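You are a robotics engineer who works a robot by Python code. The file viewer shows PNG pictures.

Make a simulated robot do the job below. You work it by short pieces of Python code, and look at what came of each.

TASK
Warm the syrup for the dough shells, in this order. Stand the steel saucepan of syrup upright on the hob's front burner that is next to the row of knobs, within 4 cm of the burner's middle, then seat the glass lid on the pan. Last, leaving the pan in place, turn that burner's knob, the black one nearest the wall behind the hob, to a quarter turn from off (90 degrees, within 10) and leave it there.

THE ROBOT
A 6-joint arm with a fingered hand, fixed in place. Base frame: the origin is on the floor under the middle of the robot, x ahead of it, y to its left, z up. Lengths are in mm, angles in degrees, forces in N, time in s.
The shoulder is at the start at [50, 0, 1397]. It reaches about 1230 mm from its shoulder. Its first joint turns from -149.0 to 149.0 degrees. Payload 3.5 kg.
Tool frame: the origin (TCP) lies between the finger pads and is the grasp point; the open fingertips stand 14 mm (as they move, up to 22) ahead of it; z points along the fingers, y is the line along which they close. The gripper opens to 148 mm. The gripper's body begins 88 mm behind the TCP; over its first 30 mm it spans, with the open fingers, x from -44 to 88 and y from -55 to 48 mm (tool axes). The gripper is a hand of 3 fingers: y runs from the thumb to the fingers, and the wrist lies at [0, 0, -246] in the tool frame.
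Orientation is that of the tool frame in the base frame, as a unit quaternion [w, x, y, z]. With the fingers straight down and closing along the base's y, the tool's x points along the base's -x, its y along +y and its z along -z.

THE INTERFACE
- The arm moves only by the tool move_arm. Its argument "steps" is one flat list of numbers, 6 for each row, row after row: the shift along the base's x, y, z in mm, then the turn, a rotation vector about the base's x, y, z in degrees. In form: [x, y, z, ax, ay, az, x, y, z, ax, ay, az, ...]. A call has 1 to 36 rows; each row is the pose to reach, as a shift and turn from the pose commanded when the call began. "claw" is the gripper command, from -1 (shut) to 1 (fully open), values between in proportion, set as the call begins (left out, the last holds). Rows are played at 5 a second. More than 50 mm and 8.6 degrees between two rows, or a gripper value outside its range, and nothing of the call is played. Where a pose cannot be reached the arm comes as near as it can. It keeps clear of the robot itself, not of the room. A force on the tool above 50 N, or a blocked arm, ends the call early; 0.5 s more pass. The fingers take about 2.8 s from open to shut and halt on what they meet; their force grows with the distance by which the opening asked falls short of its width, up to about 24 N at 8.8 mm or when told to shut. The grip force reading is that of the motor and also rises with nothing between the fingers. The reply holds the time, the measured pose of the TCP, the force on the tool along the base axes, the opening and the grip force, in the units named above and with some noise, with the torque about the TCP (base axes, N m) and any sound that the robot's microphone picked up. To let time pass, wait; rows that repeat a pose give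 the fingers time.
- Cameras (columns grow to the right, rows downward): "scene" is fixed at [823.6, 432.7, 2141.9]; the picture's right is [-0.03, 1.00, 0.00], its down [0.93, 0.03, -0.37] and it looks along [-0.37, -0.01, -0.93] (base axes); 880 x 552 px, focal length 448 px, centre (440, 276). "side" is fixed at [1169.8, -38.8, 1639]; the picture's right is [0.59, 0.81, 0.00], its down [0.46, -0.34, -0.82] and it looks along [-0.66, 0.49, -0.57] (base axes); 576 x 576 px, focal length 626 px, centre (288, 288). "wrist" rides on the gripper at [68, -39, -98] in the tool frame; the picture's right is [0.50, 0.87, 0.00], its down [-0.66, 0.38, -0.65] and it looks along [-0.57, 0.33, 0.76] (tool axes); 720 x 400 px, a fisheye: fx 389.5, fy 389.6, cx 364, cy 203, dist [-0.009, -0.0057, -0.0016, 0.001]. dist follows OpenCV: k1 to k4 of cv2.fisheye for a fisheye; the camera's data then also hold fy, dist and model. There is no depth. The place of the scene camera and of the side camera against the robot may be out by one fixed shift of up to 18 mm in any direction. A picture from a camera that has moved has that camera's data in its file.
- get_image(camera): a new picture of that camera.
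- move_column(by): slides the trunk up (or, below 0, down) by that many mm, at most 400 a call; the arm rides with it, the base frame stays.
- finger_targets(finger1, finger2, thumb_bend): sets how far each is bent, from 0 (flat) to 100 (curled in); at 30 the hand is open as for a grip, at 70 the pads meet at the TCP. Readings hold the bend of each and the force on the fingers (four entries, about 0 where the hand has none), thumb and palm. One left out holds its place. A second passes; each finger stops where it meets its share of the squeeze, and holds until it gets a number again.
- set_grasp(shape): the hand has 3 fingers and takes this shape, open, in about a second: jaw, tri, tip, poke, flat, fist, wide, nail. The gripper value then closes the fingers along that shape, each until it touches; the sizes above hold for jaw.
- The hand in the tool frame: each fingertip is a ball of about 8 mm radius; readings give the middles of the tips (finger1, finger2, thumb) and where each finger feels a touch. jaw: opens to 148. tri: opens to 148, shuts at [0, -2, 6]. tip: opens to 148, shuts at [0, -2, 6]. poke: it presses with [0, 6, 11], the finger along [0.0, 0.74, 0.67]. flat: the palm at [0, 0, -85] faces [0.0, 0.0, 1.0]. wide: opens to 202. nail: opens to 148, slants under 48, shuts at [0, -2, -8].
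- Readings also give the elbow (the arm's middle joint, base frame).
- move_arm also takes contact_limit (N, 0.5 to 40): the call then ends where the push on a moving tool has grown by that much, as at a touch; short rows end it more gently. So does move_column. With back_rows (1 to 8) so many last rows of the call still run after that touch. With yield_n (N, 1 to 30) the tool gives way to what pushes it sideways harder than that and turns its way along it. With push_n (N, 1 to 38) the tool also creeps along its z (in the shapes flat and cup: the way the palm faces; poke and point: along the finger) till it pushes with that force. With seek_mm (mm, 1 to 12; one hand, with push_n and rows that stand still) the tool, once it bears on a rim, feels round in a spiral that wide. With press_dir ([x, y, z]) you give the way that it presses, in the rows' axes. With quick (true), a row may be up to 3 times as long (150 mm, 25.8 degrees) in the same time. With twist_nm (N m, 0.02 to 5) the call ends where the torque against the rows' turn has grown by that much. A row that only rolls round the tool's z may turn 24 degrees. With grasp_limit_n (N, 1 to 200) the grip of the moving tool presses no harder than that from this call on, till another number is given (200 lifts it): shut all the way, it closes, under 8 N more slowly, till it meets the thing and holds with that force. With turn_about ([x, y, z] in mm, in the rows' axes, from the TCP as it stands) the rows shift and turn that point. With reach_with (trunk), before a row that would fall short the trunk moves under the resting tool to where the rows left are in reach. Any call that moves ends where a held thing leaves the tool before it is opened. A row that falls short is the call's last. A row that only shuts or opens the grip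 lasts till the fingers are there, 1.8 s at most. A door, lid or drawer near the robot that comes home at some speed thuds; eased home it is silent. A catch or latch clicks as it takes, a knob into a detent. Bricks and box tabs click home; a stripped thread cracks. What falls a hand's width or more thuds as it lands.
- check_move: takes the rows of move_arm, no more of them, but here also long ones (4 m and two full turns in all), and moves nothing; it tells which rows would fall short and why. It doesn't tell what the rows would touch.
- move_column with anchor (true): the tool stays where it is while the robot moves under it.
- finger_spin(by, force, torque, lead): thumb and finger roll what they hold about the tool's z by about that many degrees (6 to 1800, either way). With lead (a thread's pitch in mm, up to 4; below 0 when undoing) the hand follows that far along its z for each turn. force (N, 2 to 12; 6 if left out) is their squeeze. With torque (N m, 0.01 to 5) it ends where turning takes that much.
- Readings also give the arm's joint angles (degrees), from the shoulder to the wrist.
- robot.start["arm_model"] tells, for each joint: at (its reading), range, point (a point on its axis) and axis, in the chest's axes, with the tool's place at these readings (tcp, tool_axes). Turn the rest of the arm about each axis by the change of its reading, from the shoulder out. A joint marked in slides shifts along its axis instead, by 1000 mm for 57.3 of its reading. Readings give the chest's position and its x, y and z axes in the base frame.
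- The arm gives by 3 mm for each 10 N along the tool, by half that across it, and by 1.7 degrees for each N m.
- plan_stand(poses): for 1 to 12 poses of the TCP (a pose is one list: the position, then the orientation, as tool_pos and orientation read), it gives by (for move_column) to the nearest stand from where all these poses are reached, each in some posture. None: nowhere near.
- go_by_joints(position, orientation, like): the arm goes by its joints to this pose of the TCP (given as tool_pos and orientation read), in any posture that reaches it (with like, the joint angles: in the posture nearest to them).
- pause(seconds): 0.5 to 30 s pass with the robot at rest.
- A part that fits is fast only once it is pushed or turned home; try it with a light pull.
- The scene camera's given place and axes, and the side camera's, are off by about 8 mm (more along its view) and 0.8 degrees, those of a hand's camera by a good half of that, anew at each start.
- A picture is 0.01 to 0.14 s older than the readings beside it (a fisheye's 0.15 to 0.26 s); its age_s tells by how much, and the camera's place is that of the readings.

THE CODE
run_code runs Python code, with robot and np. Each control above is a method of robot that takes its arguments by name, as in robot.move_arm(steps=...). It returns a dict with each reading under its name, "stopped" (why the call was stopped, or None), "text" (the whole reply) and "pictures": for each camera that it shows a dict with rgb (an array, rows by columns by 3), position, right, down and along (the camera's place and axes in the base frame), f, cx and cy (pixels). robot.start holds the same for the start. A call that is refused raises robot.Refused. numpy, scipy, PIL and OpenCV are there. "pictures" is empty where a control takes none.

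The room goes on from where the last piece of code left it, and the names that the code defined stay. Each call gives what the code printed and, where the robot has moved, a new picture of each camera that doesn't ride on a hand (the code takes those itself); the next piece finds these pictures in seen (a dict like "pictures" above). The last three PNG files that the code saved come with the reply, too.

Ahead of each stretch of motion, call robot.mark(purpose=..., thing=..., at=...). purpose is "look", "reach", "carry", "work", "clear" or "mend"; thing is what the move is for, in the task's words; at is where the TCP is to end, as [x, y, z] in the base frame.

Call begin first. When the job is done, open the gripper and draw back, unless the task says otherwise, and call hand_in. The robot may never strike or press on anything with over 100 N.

Request:
begin()

```text
The code runs in /workdir/runs/start0.
time: 0.0
tool_pos: [672.3, 43.1, 1150.4]
orientation: [-0.001, 0.0, 1.0, 0.0]
contact_force: [-1.5, -0.5, 0.0]
ft_torque: [0.03, 0.01, 0.02]
width: 147.8
grasp_force: 0.1
shape: jaw
bend: [30.0, 30.0, 30.0]
finger forces: [0.1, 0.0, 0.0, 0.1, 0.0, 0.0]
fingertips: [[71.2, 41.1, 6.1], [-70.8, 41.4, 5.6], [-0.2, -82.1, 5.1]]
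joint angles: [-4.0, 0.0, 5.2, 5.3, 0.0, -90.0, -86.0]
elbow: [572.0, 36.4, 1397.0]
trunk travel left (down, up): [-912.0, 58.0]
chest position: [-1.2, 0.6, 1396.1]
chest axes: [[1.0, 0.0, 0.0], [0.0, 1.0, -0.0001], [0.0, 0.0001, 1.0]]
at 0 s; pictures: scene, side
```

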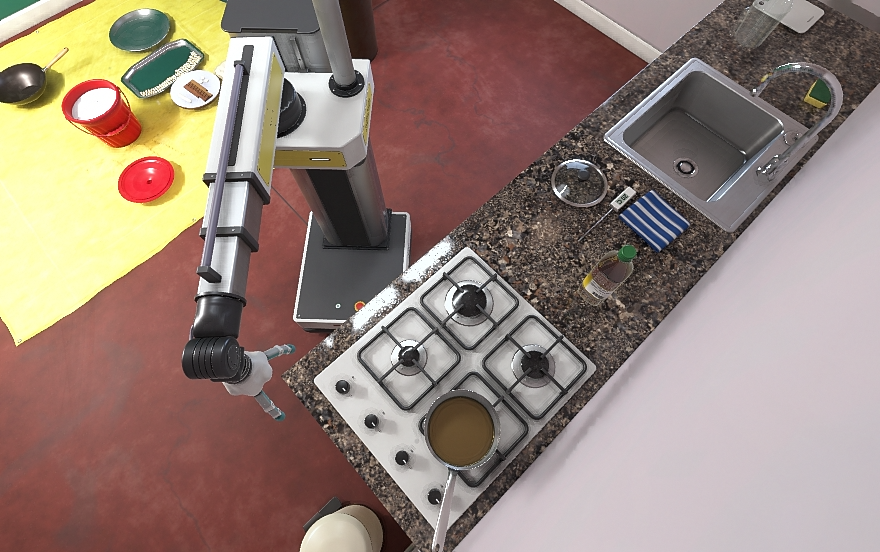

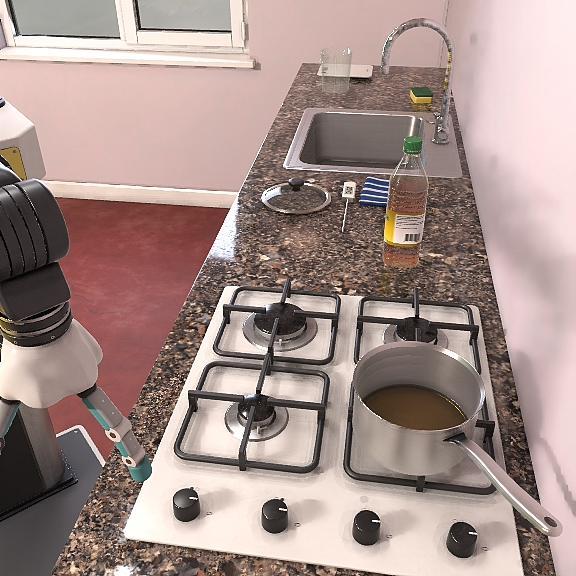

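```python
import json
from PIL import Image
s=robot.start
for k,v in s.items():
    if k!='pictures': print(k, v)
for n,p in s['pictures'].items():
    print(n,{k:(v if k!='rgb' else v.shape) for k,v in p.items()})
import os; print(os.getcwd(), os.listdir('.'))
w=robot.get_image(camera='wrist')
print(w.keys())
for n,p in w['pictures'].items():
    print(n,{k:(v if k!='rgb' else v.shape) for k,v in p.items()})
Image.fromarray(w['pictures']['wrist']['rgb']).save('w0.png')
def crop(p,box,sc,name):
    im=Image.fromarray(p['rgb']).crop(box)
    im=im.resize((im.width*sc,im.height*sc),Image.BICUBIC); im.save(name)
crop(s['pictures']['scene'],(300,230,620,552),4,'c1.png')
crop(s['pictures']['side'],(110,270,576,576),3,'c2.png')
```

```text
stopped None
text time: 0.0
tool_pos: [672.3, 43.1, 1150.4]
orientation: [-0.001, 0.0, 1.0, 0.0]
contact_force: [-1.5, -0.5, 0.0]
ft_torque: [0.03, 0.01, 0.02]
width: 147.8
grasp_force: 0.1
shape: jaw
bend: [30.0, 30.0, 30.0]
finger forces: [0.1, 0.0, 0.0, 0.1, 0.0, 0.0]
fingertips: [[71.2, 41.1, 6.1], [-70.8, 41.4, 5.6], [-0.2, -82.1, 5.1]]
joint angles: [-4.0, 0.0, 5.2, 5.3, 0.0, -90.0, -86.0]
elbow: [572.0, 36.4, 1397.0]
trunk travel left (down, up): [-912.0, 58.0]
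chest position: [-1.2, 0.6, 1396.1]
chest axes: [[1.0, 0.0, 0.0], [0.0, 1.0, -0.0001], [0.0, 0.0001, 1.0]]
time 0.0
tool_pos [672.3, 43.1, 1150.4]
orientation [-0.001, 0.0, 1.0, 0.0]
contact_force [-1.5, -0.5, 0.0]
ft_torque [0.03, 0.01, 0.02]
width 147.8
grasp_force 0.1
shape jaw
bend [30.0, 30.0, 30.0]
finger forces [0.1, 0.0, 0.0, 0.1, 0.0, 0.0]
fingertips [[71.2, 41.1, 6.1], [-70.8, 41.4, 5.6], [-0.2, -82.1, 5.1]]
joint angles [-4.0, 0.0, 5.2, 5.3, 0.0, -90.0, -86.0]
elbow [572.0, 36.4, 1397.0]
trunk travel left (down, up) [-912.0, 58.0]
chest position [-1.2, 0.6, 1396.1]
chest axes [[1.0, 0.0, 0.0], [0.0, 1.0, -0.0001], [0.0, 0.0001, 1.0]]
arm_model {'at': [-4.03, 0.0, 5.22, 5.3, -0.01, -90.0, -85.97], 'range': [[-147.0, 147.0], [0.0, 0.0], [0.0, 16.0], [0.0, 16.0], [-164.0, 164.0], [-115.0, 115.0], [-172.0, 172.0]], 'point': [[50.0, -0.1, -109.9], [50.0, -0.1, 0.1], [460.1, 28.8, 0.1], [572.3, 36.7, 0.1], [572.3, 36.7, 0.1], [672.0, 43.7, 0.1], [672.0, 43.7, -64.9]], 'axis': [[0.0, 0.0001, -1.0], [0.0, 0.0, 0.0], [0.9975, 0.0702, 0.0], [0.9975, 0.0702, 0.0], [0.9975, 0.0702, 0.0], [0.0702, -0.9975, 0.0], [0.0, 0.0, -1.0]], 'slides': [False, False, True, True, False, False, False], 'tcp': [672.0, 43.7, -245.6], 'tool_axes': [[-1.0, 0.0, 0.0], [0.0, 1.0, 0.0], [0.0, 0.0, -1.0]]}
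scene {'position': array([ 823.6,  432.7, 2141.9]), 'right': array([-0.0296,  0.9996,  0.    ]), 'down': array([ 0.929 ,  0.0275, -0.369 ]), 'along': array([-0.3688, -0.0109, -0.9294]), 'f': 447.7, 'cx': 440.0, 'cy': 276.0, 'age_s': 0.109, 'rgb': (552, 880, 3)}
wrist {'position': array([ 603. ,    5.1, 1249. ]), 'right': array([-0.5002,  0.8659,  0.0011]), 'down': array([0.6558, 0.3782, 0.6533]), 'along': array([ 0.5653,  0.3276, -0.757 ]), 'f': 389.5, 'cx': 364.0, 'cy': 203.0, 'fy': 389.6, 'dist': array([-0.009 , -0.0057, -0.0016,  0.001 ]), 'model': 'fisheye', 'age_s': 0.218, 'rgb': (400, 720, 3)}
side {'position': array([1169.8,  -38.8, 1639. ]), 'right': array([0.5923, 0.8057, 0.    ]), 'down': array([ 0.4594, -0.3377, -0.8216]), 'along': array([-0.6619,  0.4866, -0.5701]), 'f': 625.5, 'cx': 288.0, 'cy': 288.0, 'age_s': 0.103, 'rgb': (576, 576, 3)}
/workdir/runs/start0 ['now.json', '.link', '.new', '.mark', '.shown', 'printed.txt', 'pics']
dict_keys(['stopped', 'text', 'taken', 'pictures'])
wrist {'position': array([ 603. ,    5.1, 1249. ]), 'right': array([-0.5002,  0.8659,  0.0011]), 'down': array([0.6558, 0.3782, 0.6533]), 'along': array([ 0.5653,  0.3276, -0.757 ]), 'f': 389.5, 'cx': 364.0, 'cy': 203.0, 'fy': 389.6, 'dist': array([-0.009 , -0.0057, -0.0016,  0.001 ]), 'model': 'fisheye', 'age_s': 0.218, 'rgb': (400, 720, 3)}
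at 0 s; pictures: w0.png, c1.png, c2.png
```

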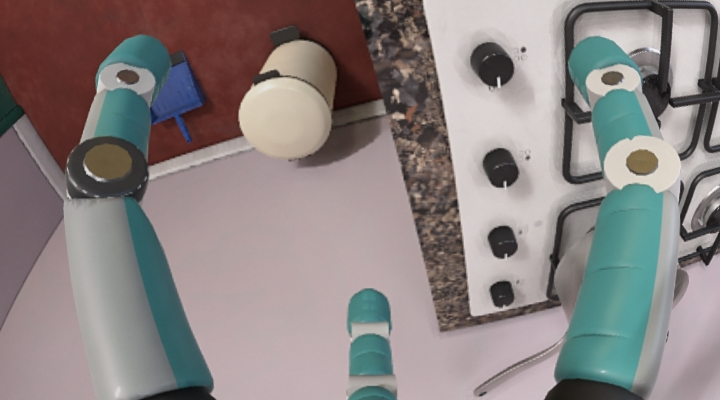

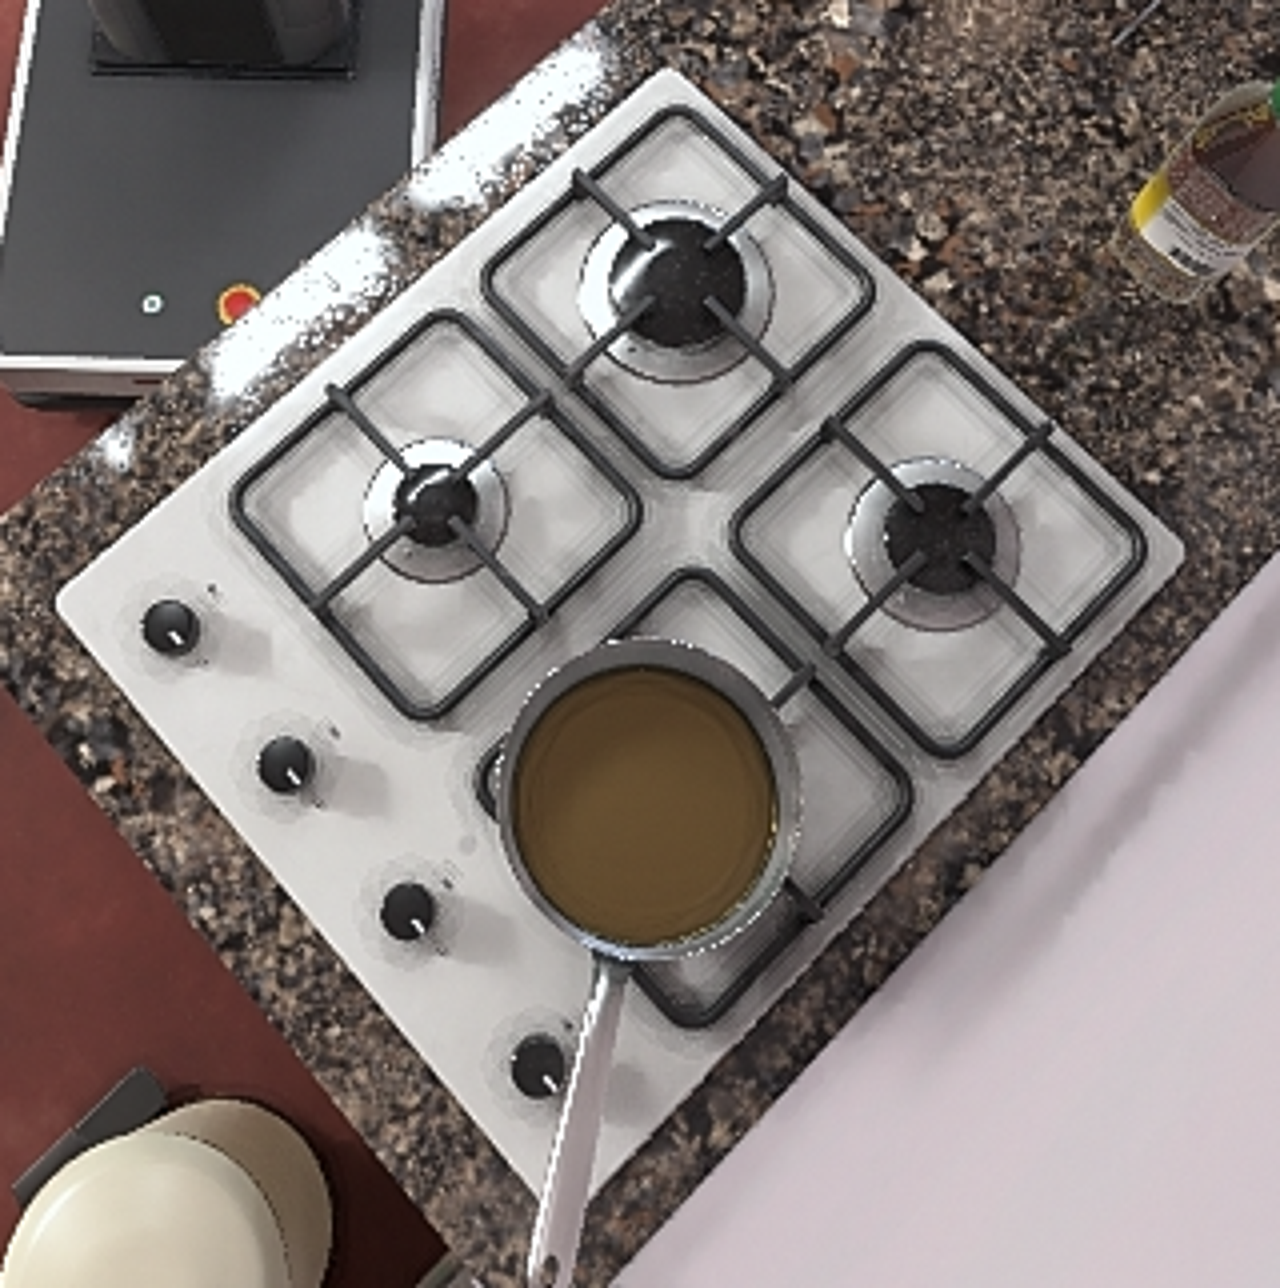

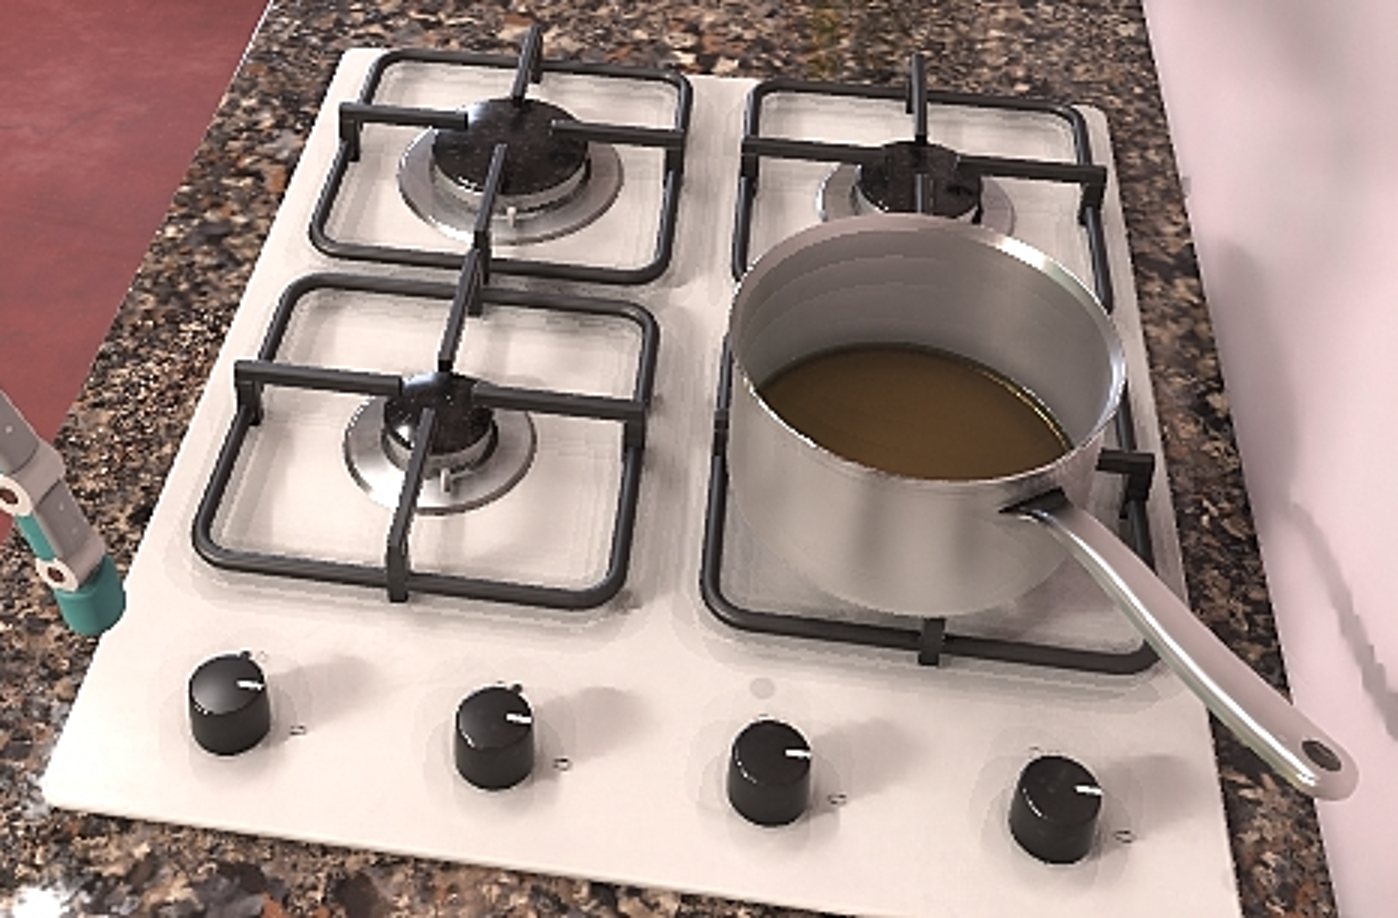

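```python
import cv2
from scipy.spatial.transform import Rotation as Rot
from scipy.optimize import least_squares
np.set_printoptions(precision=2,suppress=True,linewidth=160)
P0={'scene':s['pictures']['scene'],'side':s['pictures']['side'],'wrist':w['pictures']['wrist']}
def Rm(p): return np.array([p['right'],p['down'],p['along']],float)
def ray(p,u,v):
    if p.get('model')=='fisheye':
        x=(u-p['cx'])/p['f']; y=(v-p['cy'])/p['fy']; td=np.hypot(x,y); t=td; k=p['dist']
        for i in range(20): t=td/(1+k[0]*t**2+k[1]*t**4+k[2]*t**6+k[3]*t**8)
        d=np.array([x/td*np.sin(t),y/td*np.sin(t),np.cos(t)]) if td>1e-9 else np.array([0,0,1.])
    else: d=np.array([(u-p['cx'])/p['f'],(v-p['cy'])/p['f'],1.])
    d=Rm(p).T@d; return np.array(p['position'],float),d/np.linalg.norm(d)
def proj(p,X):
    X=np.atleast_2d(X); c=(X-p['position'])@Rm(p).T
    if p.get('model')=='fisheye':
        r=np.hypot(c[:,0],c[:,1]); t=np.arctan2(r,c[:,2]); k=p['dist']
        td=t*(1+k[0]*t**2+k[1]*t**4+k[2]*t**6+k[3]*t**8)
        return np.c_[p['cx']+p['f']*td*c[:,0]/r,p['cy']+p['fy']*td*c[:,1]/r]
    return np.c_[p['cx']+p['f']*c[:,0]/c[:,2],p['cy']+p['f']*c[:,1]/c[:,2]]
def onz(p,u,v,z):
    o,d=ray(p,u,v); return o+d*(z-o[2])/d[2]
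def tri(obs):
    A=np.zeros((3,3));b=np.zeros(3)
    for p,u,v in obs:
        o,d=ray(p,u,v); M=np.eye(3)-np.outer(d,d); A+=M;b+=M@o
    X=np.linalg.solve(A,b)
    return X,[np.round(proj(p,X)[0]-[u,v],1) for p,u,v in obs]
def zoom(p,box,sc,name,pts=None,grid=10,gam=1.0):
    from PIL import ImageDraw
    a=p['rgb']
    if gam!=1: a=(255*(a/255.)**gam).astype(np.uint8)
    im=Image.fromarray(a).crop(box)
    im=im.resize((im.width*sc,im.height*sc),Image.BICUBIC)
    d=ImageDraw.Draw(im)
    if grid:
        for x in range((box[0]//grid+1)*grid,box[2],grid):
            X=(x-box[0]+.5)*sc; d.line([X,0,X,8],fill=(0,255,255)); d.text((X+2,8),str(x),fill=(0,255,0))
        for y in range((box[1]//grid+1)*grid,box[3],grid):
            Y=(y-box[1]+.5)*sc; d.line([0,Y,8,Y],fill=(0,255,255)); d.text((10,Y-4),str(y),fill=(0,255,0))
    if pts is not None:
        for q in pts:
            X=(q[0]-box[0]+.5)*sc;Y=(q[1]-box[1]+.5)*sc
            d.ellipse([X-1.5,Y-1.5,X+1.5,Y+1.5],fill=(255,0,0))
    if name: im.save(name)
    return im
zoom(P0['scene'],(530,140,700,320),7,'a.png')
zoom(P0['side'],(240,120,440,280),7,'b.png')
zoom(P0['wrist'],(420,0,720,400),4,'c.png',grid=20)
sc,sd,wr=P0['scene'],P0['side'],P0['wrist']
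def S(x,y): return (300+x/4-.5,230+y/4-.5)
def D(x,y): return (110+x/3-.5,270+y/3-.5)
for nm,a,b,c in [('k1',S(176,637),D(250,685),(499,80)),('k2',S(293,775),D(519,718),(505,184)),('k3',S(418,925),D(797,754),(506,256)),('k4',S(550,1081),D(1089,791),(505,305))]:
    print(nm,tri([(sc,*a),(sd,*b)]),tri([(sc,*a),(wr,*c)]),tri([(sd,*b),(wr,*c)]))
print('hole',tri([(sc,*S(550,1268)),(sd,*D(1322,755))]))
print('lid',tri([(sc,582,173),(sd,296,183)]))
```

```text
k1 (array([670.61, 171.85, 931.41]), [array([-0.4, -0.3]), array([1. , 0.3])]) (array([662.12, 174.66, 925.1 ]), [array([ 1.5, -3.2]), array([-8.2,  5. ])]) (array([655.88, 179.53, 914.87]), [array([ 1.6, -2.3]), array([-3.4, -1.6])])
k2 (array([755.55, 257.4 , 932.6 ]), [array([-0.1, -0.1]), array([0.4, 0.1])]) (array([748.85, 260.6 , 927.88]), [array([ 1.6, -2.7]), array([-6.1,  3. ])]) (array([745.64, 265.94, 920.1 ]), [array([ 1.3, -2.5]), array([-2.8, -1.3])])
k3 (array([841.76, 342.81, 933.66]), [array([-0.2, -0.3]), array([0.8, 0.2])]) (array([835.81, 347.14, 928.64]), [array([ 1.8, -2.9]), array([-5.4,  2.4])]) (array([833.18, 352.61, 922.02]), [array([ 1.1, -2.8]), array([-2.5, -1.3])])
k4 (array([927.32, 428.52, 934.63]), [array([0., 0.]), array([0. , 0.1])]) (array([921.05, 432.92, 928.48]), [array([ 1.9, -3. ]), array([-4.8,  2. ])]) (array([920.5 , 441.65, 920.72]), [array([ 0.8, -2.7]), array([-1.9, -1. ])])
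hole (array([1006.46,  431.78, 1048.51]), [array([0., 0.]), array([0., 0.])])
lid (array([-20.97, 861.39, 935.94]), [array([0.2, 0.2]), array([-0.3, -0.1])])
at 0 s; pictures: a.png, b.png, c.png
```

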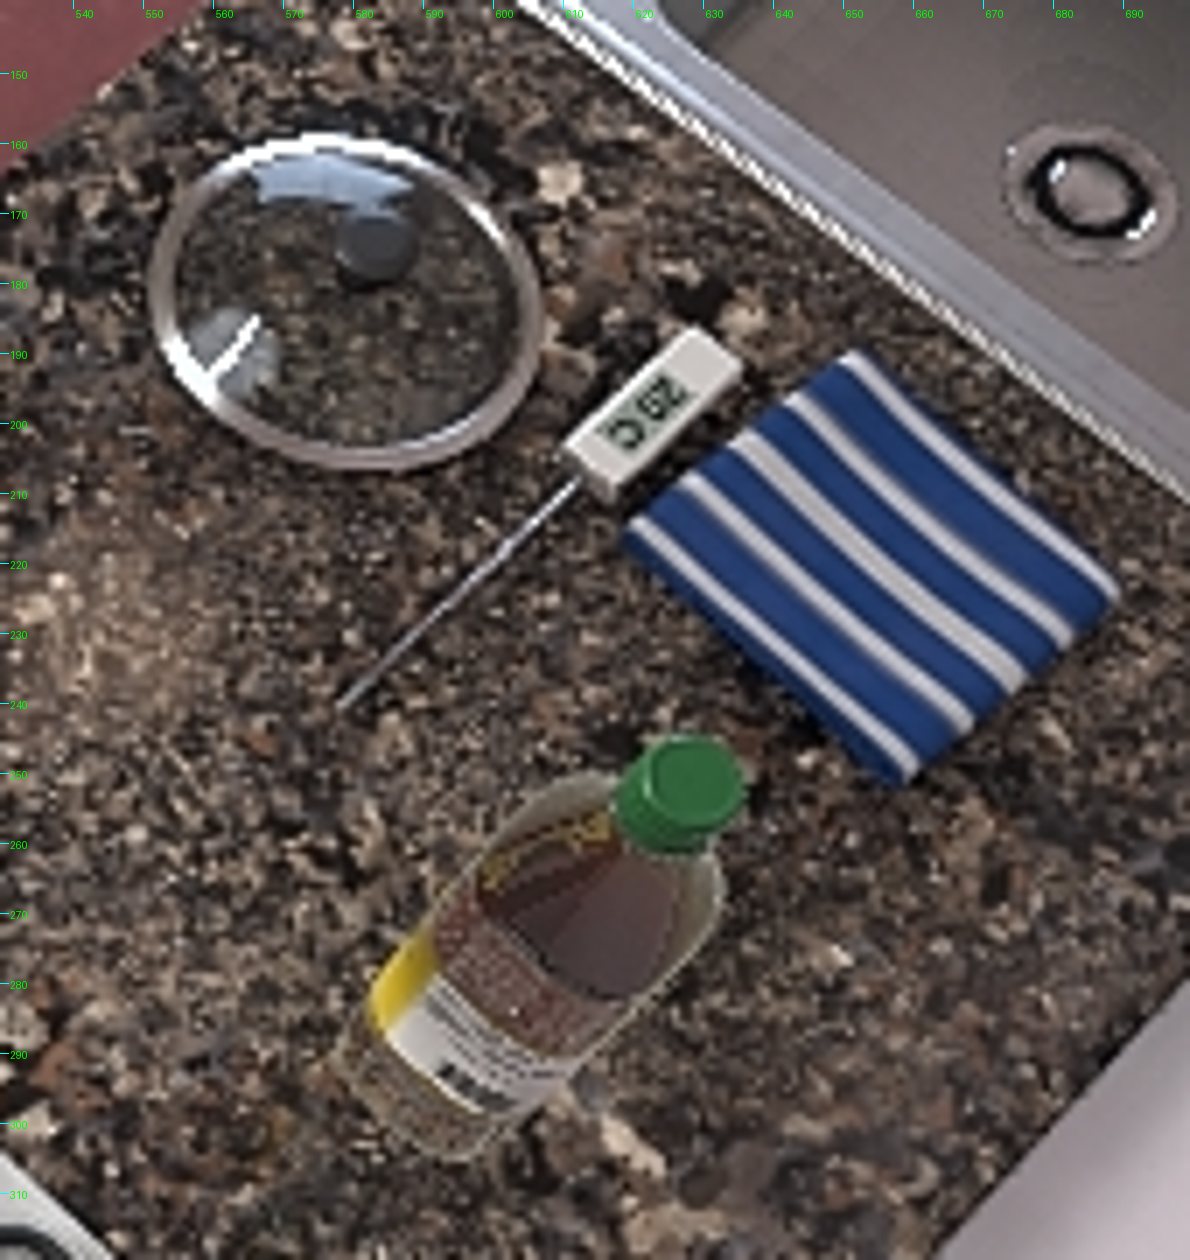

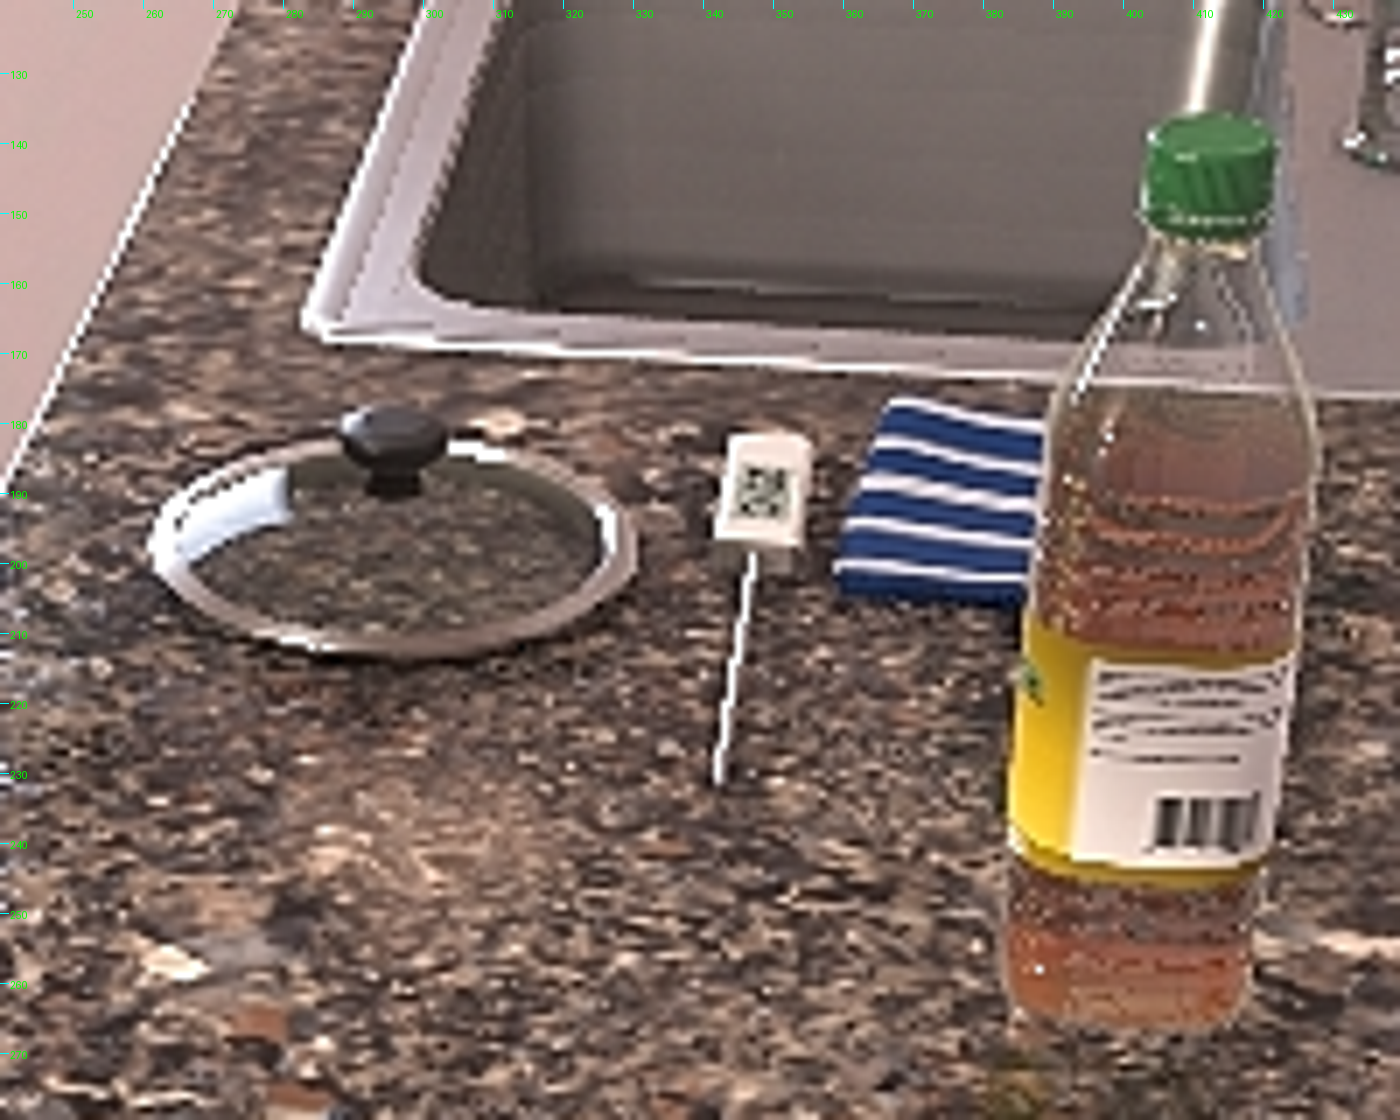

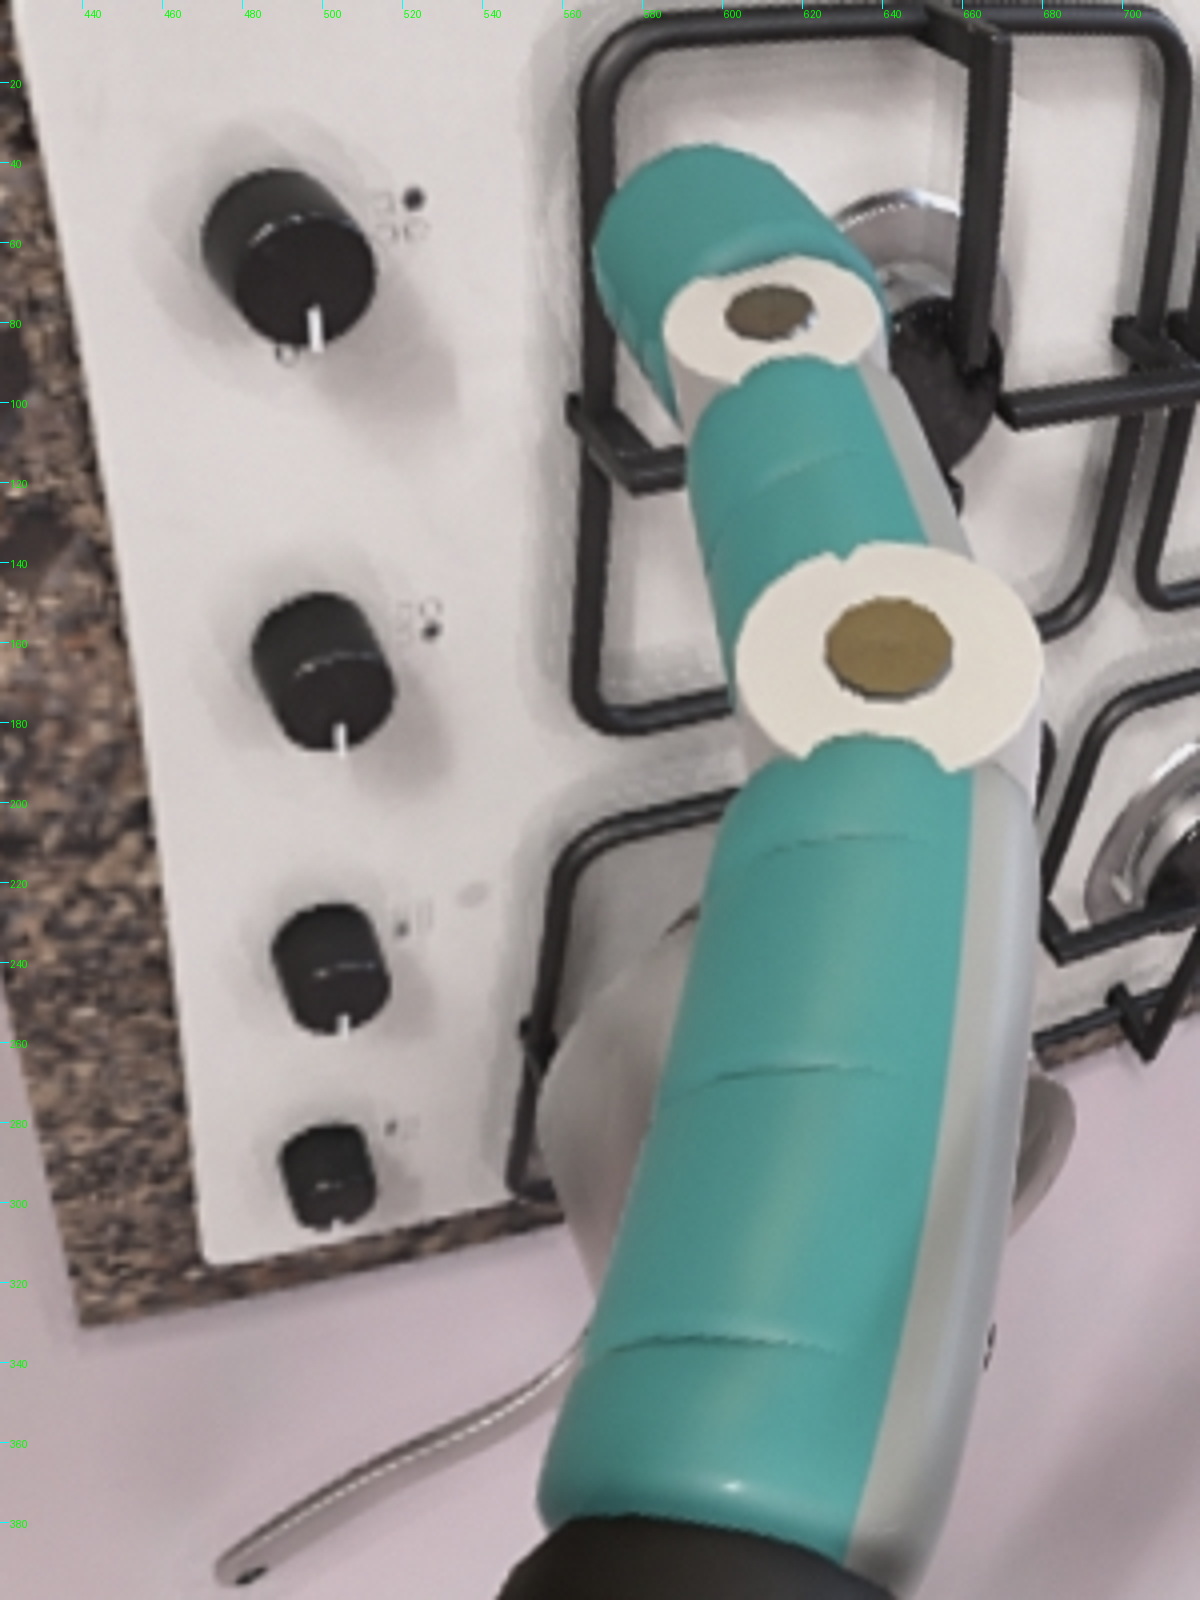

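```python
def Rq(q): return Rot.from_quat([q[1],q[2],q[3],q[0]])
def tips_w(r): return np.array(r['tool_pos'])+Rq(r['orientation']).apply(np.array(r['fingertips']))
T=tips_w(s); print(T)
for n in P0: print(n,proj(P0[n],T))
zoom(sc,(170,320,330,440),8,'a.png',proj(sc,T))
zoom(sd,(0,340,180,576),6,'b.png',proj(sd,T))
zoom(wr,(0,0,720,400),2,'c.png',proj(wr,T),grid=40)
```

```text
[[ 601.09   84.2  1144.44]
 [ 743.09   84.5  1144.66]
 [ 672.49  -39.   1145.3 ]]
scene [[288.94 343.08]
 [278.85 408.22]
 [228.18 373.24]]
side [[ 80.95 378.16]
 [134.3  456.82]
 [-13.94 469.57]]
wrist [[584.36  76.96]
 [361.05 313.5 ]
 [133.05  80.15]]
at 0 s; pictures: a.png, b.png, c.png
```

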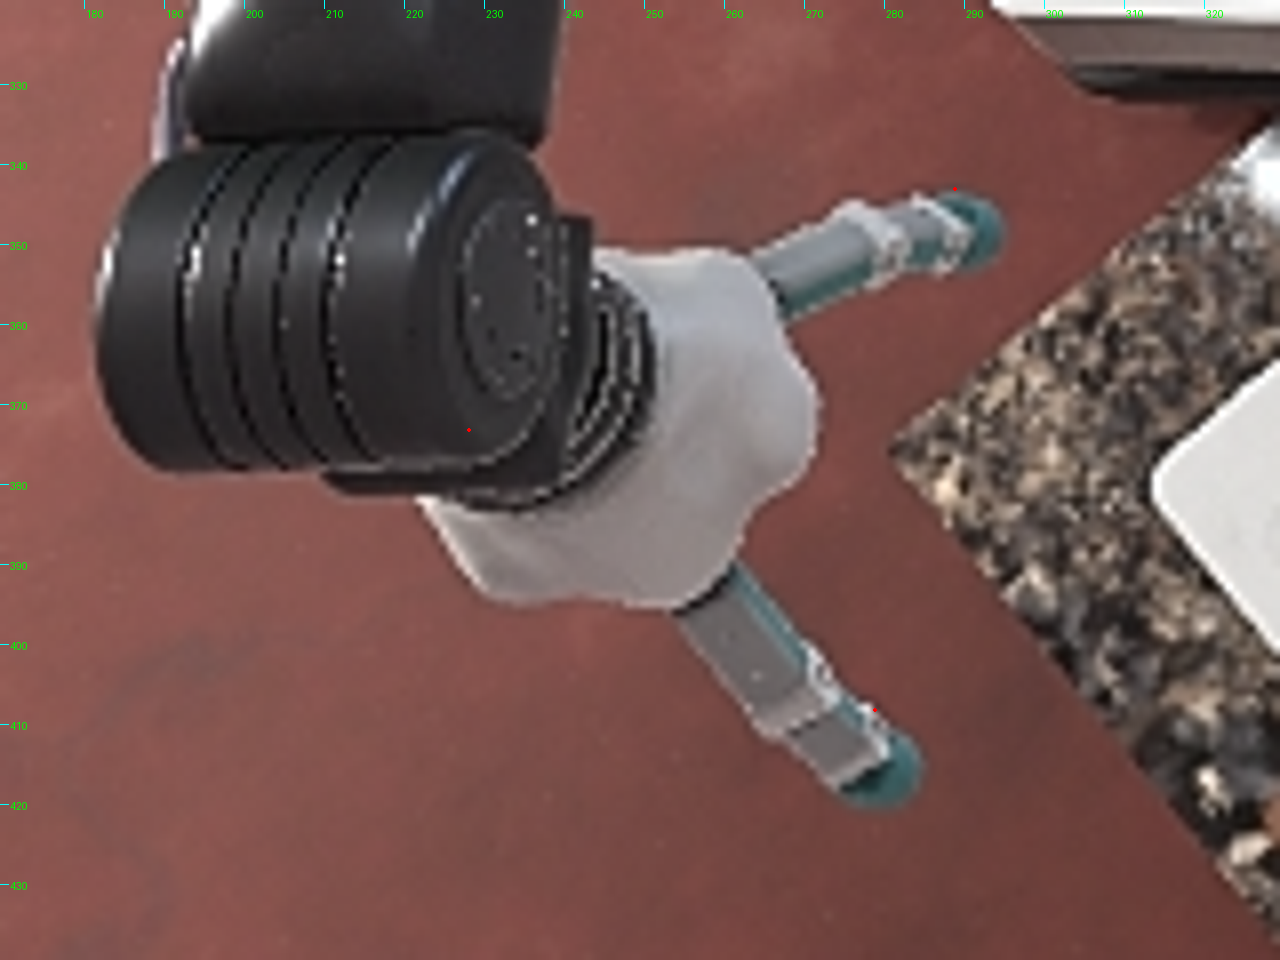

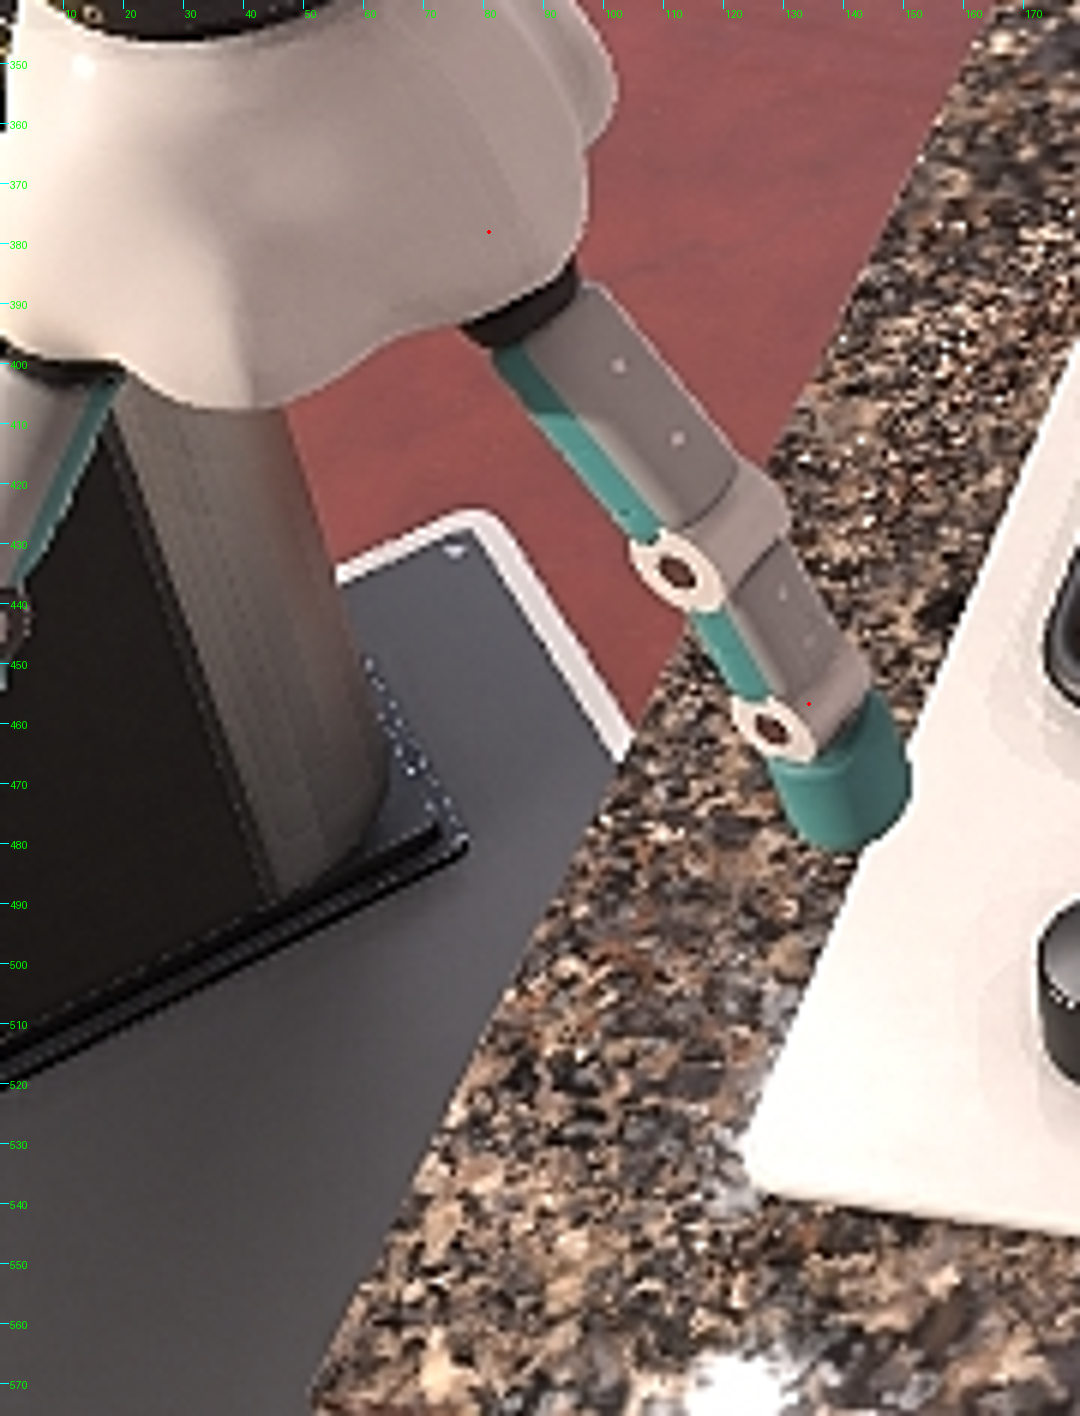

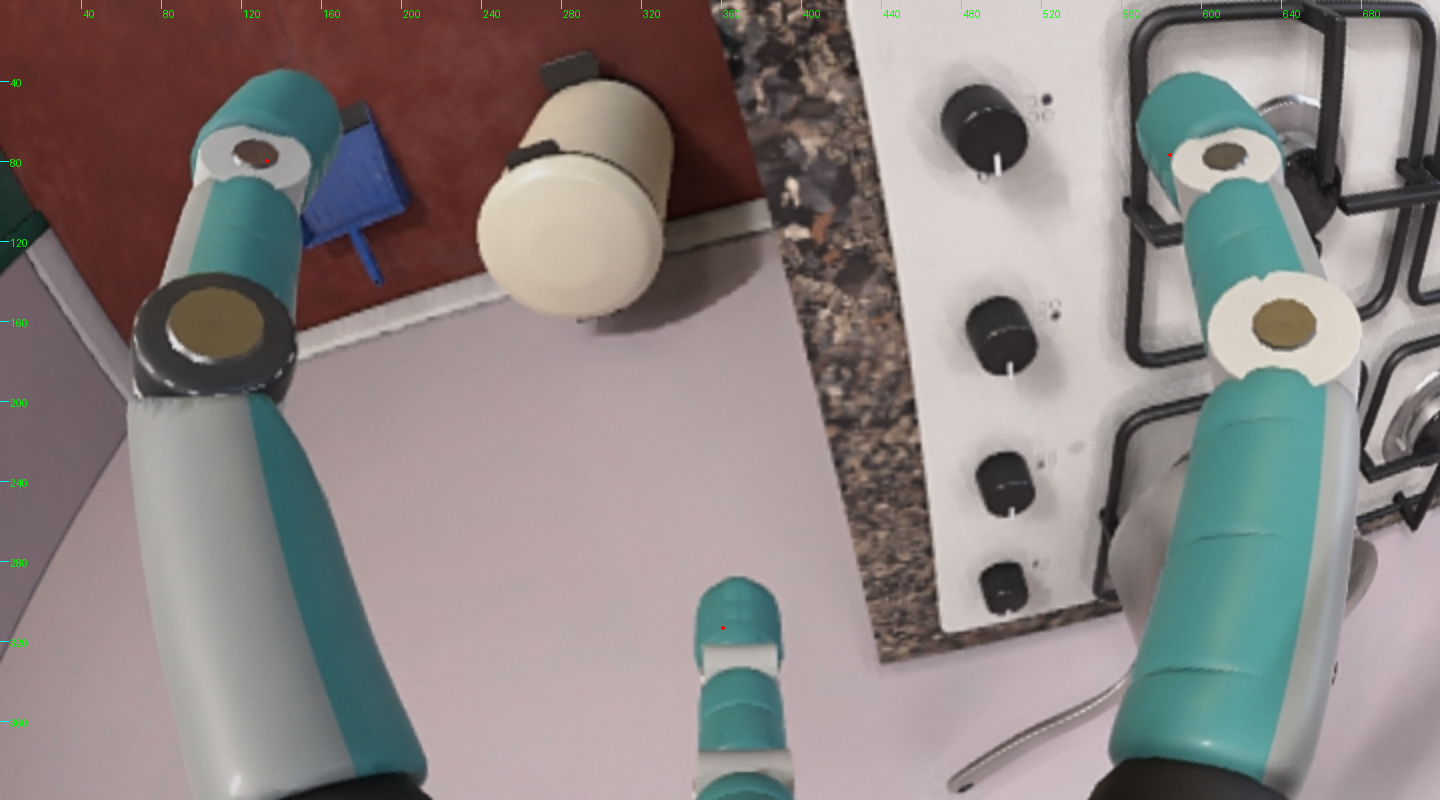

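```python
def W(x,y): return (420+x/4-.5,y/4-.5)
def A7(x,y): return (530+x/7-.5,140+y/7-.5)
def B7(x,y): return (240+x/7-.5,120+y/7-.5)
# pixel convention: index coords, principal point possibly at (cx-0.5); absorbed by rotations
obs={
'k1':{'scene':S(176,637),'side':D(250,685),'w0':W(316,328)},
'k2':{'scene':S(293,775),'side':D(519,718),'w0':W(341,741)},
'k3':{'scene':S(418,925),'side':D(797,754),'w0':W(344,1027)},
'k4':{'scene':S(550,1081),'side':D(1089,791),'w0':W(337,1226)},
'hole':{'scene':S(550,1268),'side':D(1322,755),'w0':W(251,1575)},
'stain':{'scene':S(467,845),'side':D(762,687),'w0':W(472,895)},
'd1':{'scene':S(212,590),'side':D(246,655),'w0':W(414,199)},
'd2':{'scene':S(335,733),'side':D(518,689),'w0':W(431,630)},
'd3':{'scene':S(448,884),'w0':W(401,928)},
'd4':{'scene':S(568,1026),'w0':W(391,1128)},
'o1':{'side':D(298,730),'w0':W(288,355)},
'gF':{'scene':S(331,391),'side':D(238,365),'w0':W(989,35)},
'gFi':{'scene':S(409,470),'side':D(402,381),'w0':W(975,365)},
'gR':{'scene':S(316,607),'side':D(397,545),'w0':W(637,483)},
'gLi':{'scene':S(458,470),'side':D(448,355),'w0':W(1015,410)},
'lid':{'scene':A7(378,240),'side':B7(393,428)},
'cap':{'scene':A7(694,778),'side':B7(1211,135)},
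'tip':{'scene':A7(340,708),'side':B7(719,783)},
'th1':{'scene':A7(693,326),'side':B7(730,435)},
'th2':{'scene':A7(743,368),'side':B7(808,436)},
'th3':{'scene':A7(563,445),'side':B7(715,540)},
'tw':{'scene':A7(632,521),'side':B7(836,567)},
'tw2':{'scene':A7(846,355),'side':B7(893,402)},
}
cams={'scene':sc,'side':sd,'w0':wr}
known={ # known 3D points
 'f1':(T[0],{'scene':(170+972/8-.5,320+230/8-.5)}),
 'f2':(T[1],{'scene':(170+884/8-.5,320+768/8-.5),'side':(845/6-.5,340+790/6-.5)}),
}
def adj(p,x):
    q=dict(p); R=Rot.from_rotvec(np.radians(x[3:6])).as_matrix()
    q['position']=np.array(p['position'])+x[:3]
    for k in('right','down','along'): q[k]=R@np.array(p[k])
    return q
names=list(obs)
X0=np.array([tri([(cams[c],*uv) for c,uv in obs[n].items()])[0] for n in names])
groups=[['k1','k2','k3','k4'],['stain','d1','d2','d3','d4','o1'],['gF','gFi','gR','gLi']]
def res(x):
    sh=x[18:21]
    C={'scene':adj(sc,x[0:6]+np.r_[sh,0,0,0]),'side':adj(sd,x[6:12]+np.r_[sh,0,0,0]),'w0':adj(wr,x[12:18])}
    X=x[21:].reshape(-1,3); r=[]
    for i,n in enumerate(names):
        for c,uv in obs[n].items(): r+=list((proj(C[c],X[i])[0]-uv)/0.5)
    for n,(P,o) in known.items():
        for c,uv in o.items(): r+=list((proj(C[c],P)[0]-uv)/(1.2 if c=='scene' else 3))
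    for g in groups:
        z=np.array([X[names.index(n),2] for n in g]); r+=list((z-z.mean())/0.3)
    r+=list(x[0:3]/6)+list(x[3:6]/.5)+list(x[6:9]/6)+list(x[9:12]/.5)+list(x[12:15]/3)+list(x[15:18]/.3)+list(sh/9)
    return np.array(r)
x0=np.r_[np.zeros(21),X0.ravel()]
sol=least_squares(res,x0,loss='soft_l1'); x=sol.x
print(x[:18].reshape(3,6),x[18:21],sol.cost)
sh=x[18:21]
C={'scene':adj(sc,x[0:6]+np.r_[sh,0,0,0]),'side':adj(sd,x[6:12]+np.r_[sh,0,0,0]),'w0':adj(wr,x[12:18])}
for i,n in enumerate(names):
    X=x[21:].reshape(-1,3)[i]; print(n,X,[np.round(proj(C[c],X)[0]-uv,1) for c,uv in obs[n].items()])
for n,(P,o) in known.items():
    print(n,[np.round(proj(C[c],P)[0]-uv,1) for c,uv in o.items()])
```

```text
[[ 0.89 -2.29  1.02 -0.12  0.31  0.05]
 [-5.    2.87 -0.85 -0.33  0.27 -0.12]
 [ 2.14 -3.13  1.63  0.17 -0.1  -0.01]] [-9.86  1.01  0.38] 23.592255853106987
k1 [656.14 170.   939.03] [array([ 0.1, -0.2]), array([-0.1, -0.4]), array([-0.2,  0.2])]
k2 [741.59 254.95 939.14] [array([0.2, 0.4]), array([0., 0.]), array([-0. , -0.2])]
k3 [826.67 339.55 939.11] [array([-0.1, -0.1]), array([ 0.2, -0.1]), array([-0.2, -0.2])]
k4 [912.19 424.59 939.07] [array([-0.1,  0.4]), array([-0.1, -0.1]), array([ 0.1, -0. ])]
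hole [ 991.22  428.44 1051.  ] [array([0.1, 0.1]), array([-0.1,  0.2]), array([0.2, 0.1])]
stain [777.86 366.08 909.55] [array([-0.1, -0.3]), array([0.2, 0.3]), array([ 0.1, -0.1])]
d1 [619.87 184.98 909.49] [array([ 0.2, -0.3]), array([-0.1, -0. ]), array([-0.1,  0.1])]
d2 [711.13 275.69 909.46] [array([ 0.1, -0.2]), array([-0.2,  0. ]), array([0. , 0.3])]
d3 [802.01 354.72 909.46] [array([-0.2, -0.1]), array([0.1, 0.2])]
d4 [882.3  434.78 909.49] [array([ 0. , -0.1]), array([-0. ,  0.1])]
o1 [670.23 184.34 909.58] [array([0.5, 0.1]), array([-0.1, -0.3])]
gF [485.89 258.76 947.61] [array([-0.4, -1.2]), array([-0.4,  0.6]), array([0.3, 0.6])]
gFi [546.1  322.83 947.79] [array([2. , 1.3]), array([ 0.2, -0.4]), array([-0.5, -1.3])]
gR [635.99 261.61 947.72] [array([-0. ,  0.1]), array([ 0.4, -0.2]), array([-0.2, -0.3])]
gLi [544.09 350.36 947.59] [array([-0. ,  0.9]), array([-1.1,  0.2]), array([0.8, 0.3])]
lid [-31.5  859.16 945.56] [array([0., 0.]), array([-0., -0.])]
cap [ 344.71  865.87 1173.29] [array([-0.1, -0.1]), array([0.1, 0. ])]
tip [182.85 836.49 900.2 ] [array([-0., -0.]), array([0., 0.])]
th1 [ -19.5  1015.67  902.57] [array([-0.2, -0.2]), array([0.3, 0.1])]
th2 [   4.95 1034.2   905.99] [array([-0.2, -0.2]), array([0.2, 0. ])]
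th3 [ 48.96 948.13 904.97] [array([0.1, 0.1]), array([-0.1, -0. ])]
tw [ 84.14 977.33 899.01] [array([0.1, 0.1]), array([-0.1, -0. ])]
tw2 [  -3.69 1084.92  903.26] [array([0.2, 0.2]), array([-0.2, -0. ])]
f1 [array([-1. ,  1.4])]
f2 [array([-0.2, -0.2]), array([-0.3, -1.9])]
at 0 s; pictures: none, as the robot has not moved
```

```python
Sc,Sd,W0=C['scene'],C['side'],C['w0']
def circ(c,r,n=72):
    a=np.linspace(0,2*np.pi,n,endpoint=False); return np.c_[c[0]+r*np.cos(a),c[1]+r*np.sin(a),np.full(n,c[2])]
def fitcirc(data,x0):
    def f(x):
        r=[]
        for p,pts in data:
            for u,v in pts:
                X=onz(p,u,v,x[2]); r.append(np.hypot(*(X[:2]-x[:2]))-x[3])
        return r
    so=least_squares(f,x0); return so.x,so.fun
rim_s=[S(650,636),S(497,800),S(803,800),S(650,962),S(540,688),S(757,684),S(760,912),S(545,917)]
rim_d=[D(728,320),D(915,213),D(1126,385),D(950,486),D(800,234),D(1040,257),D(820,455),D(1065,462)]
print(fitcirc([(Sc,rim_s),(Sd,rim_d)],[750,470,1050,85]))
rim,_=fitcirc([(Sc,rim_s),(Sd,rim_d)],[750,470,1050,85])
lid_s=[A7(148,280),A7(325,133),A7(545,320),A7(370,472),A7(200,178),A7(470,190),A7(490,430),A7(210,405)]
lid_d=[B7(148,543),B7(638,550),B7(390,657),B7(230,625),B7(560,628),B7(230,468),B7(550,470)]
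lidc,e=fitcirc([(Sc,lid_s),(Sd,lid_d)],[-30,860,905,85]);print(lidc,e)
print('burner',onz(Sc,*S(436,505),935),tri([(Sc,*S(436,505)),(Sd,*D(440,412))]))
print('wall',[onz(Sc,u,v,900) for u,v in [S(610,1288),S(1280,545),(700,281),(870,103)]])
print('counter corner',onz(Sc,280.5,375.5,900),onz(W0,*W(80,1327),900))
print('front',onz(Sc,*S(610,0),900))
a=zoom(Sc,(400,370,530,552),7,'a.png',np.r_[proj(Sc,circ(rim[:3],rim[3]))])
b=zoom(Sd,(330,320,576,576),6,'b.png',np.r_[proj(Sd,circ(rim[:3],rim[3]))])
c=zoom(W0,(450,300,600,400),9,'c.png')
```

```text
(array([ 750.9 ,  478.33, 1042.52,   89.18]), array([ 0.61, -0.23,  0.18,  1.11, -1.72,  0.6 , -0.14,  1.06,  0.14,  1.85,  0.32, -1.01, -0.34, -2.57,  0.83, -0.69]))
[-31.11 858.21 898.92  90.97] [ 1.41  2.73  0.84  1.87  0.87 -1.37  0.25 -0.91  0.38  1.32 -0.81 -3.26  0.52 -0.6  -3.25]
burner [563.41 335.79 935.  ] (array([562.01, 335.06, 929.75]), [array([-0.1, -0.1]), array([0.3, 0.1])])
wall [array([1024.82,  464.14,  900.  ]), array([566.43, 918.57, 900.  ]), array([ 306.48, 1188.04,  900.  ]), array([-391.59, 1914.86,  900.  ])]
counter corner [621.27 -15.81 900.  ] [1065.08  425.61  900.  ]
front [155.6  446.43 900.  ]
at 0 s; pictures: a.png, b.png, c.png
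```

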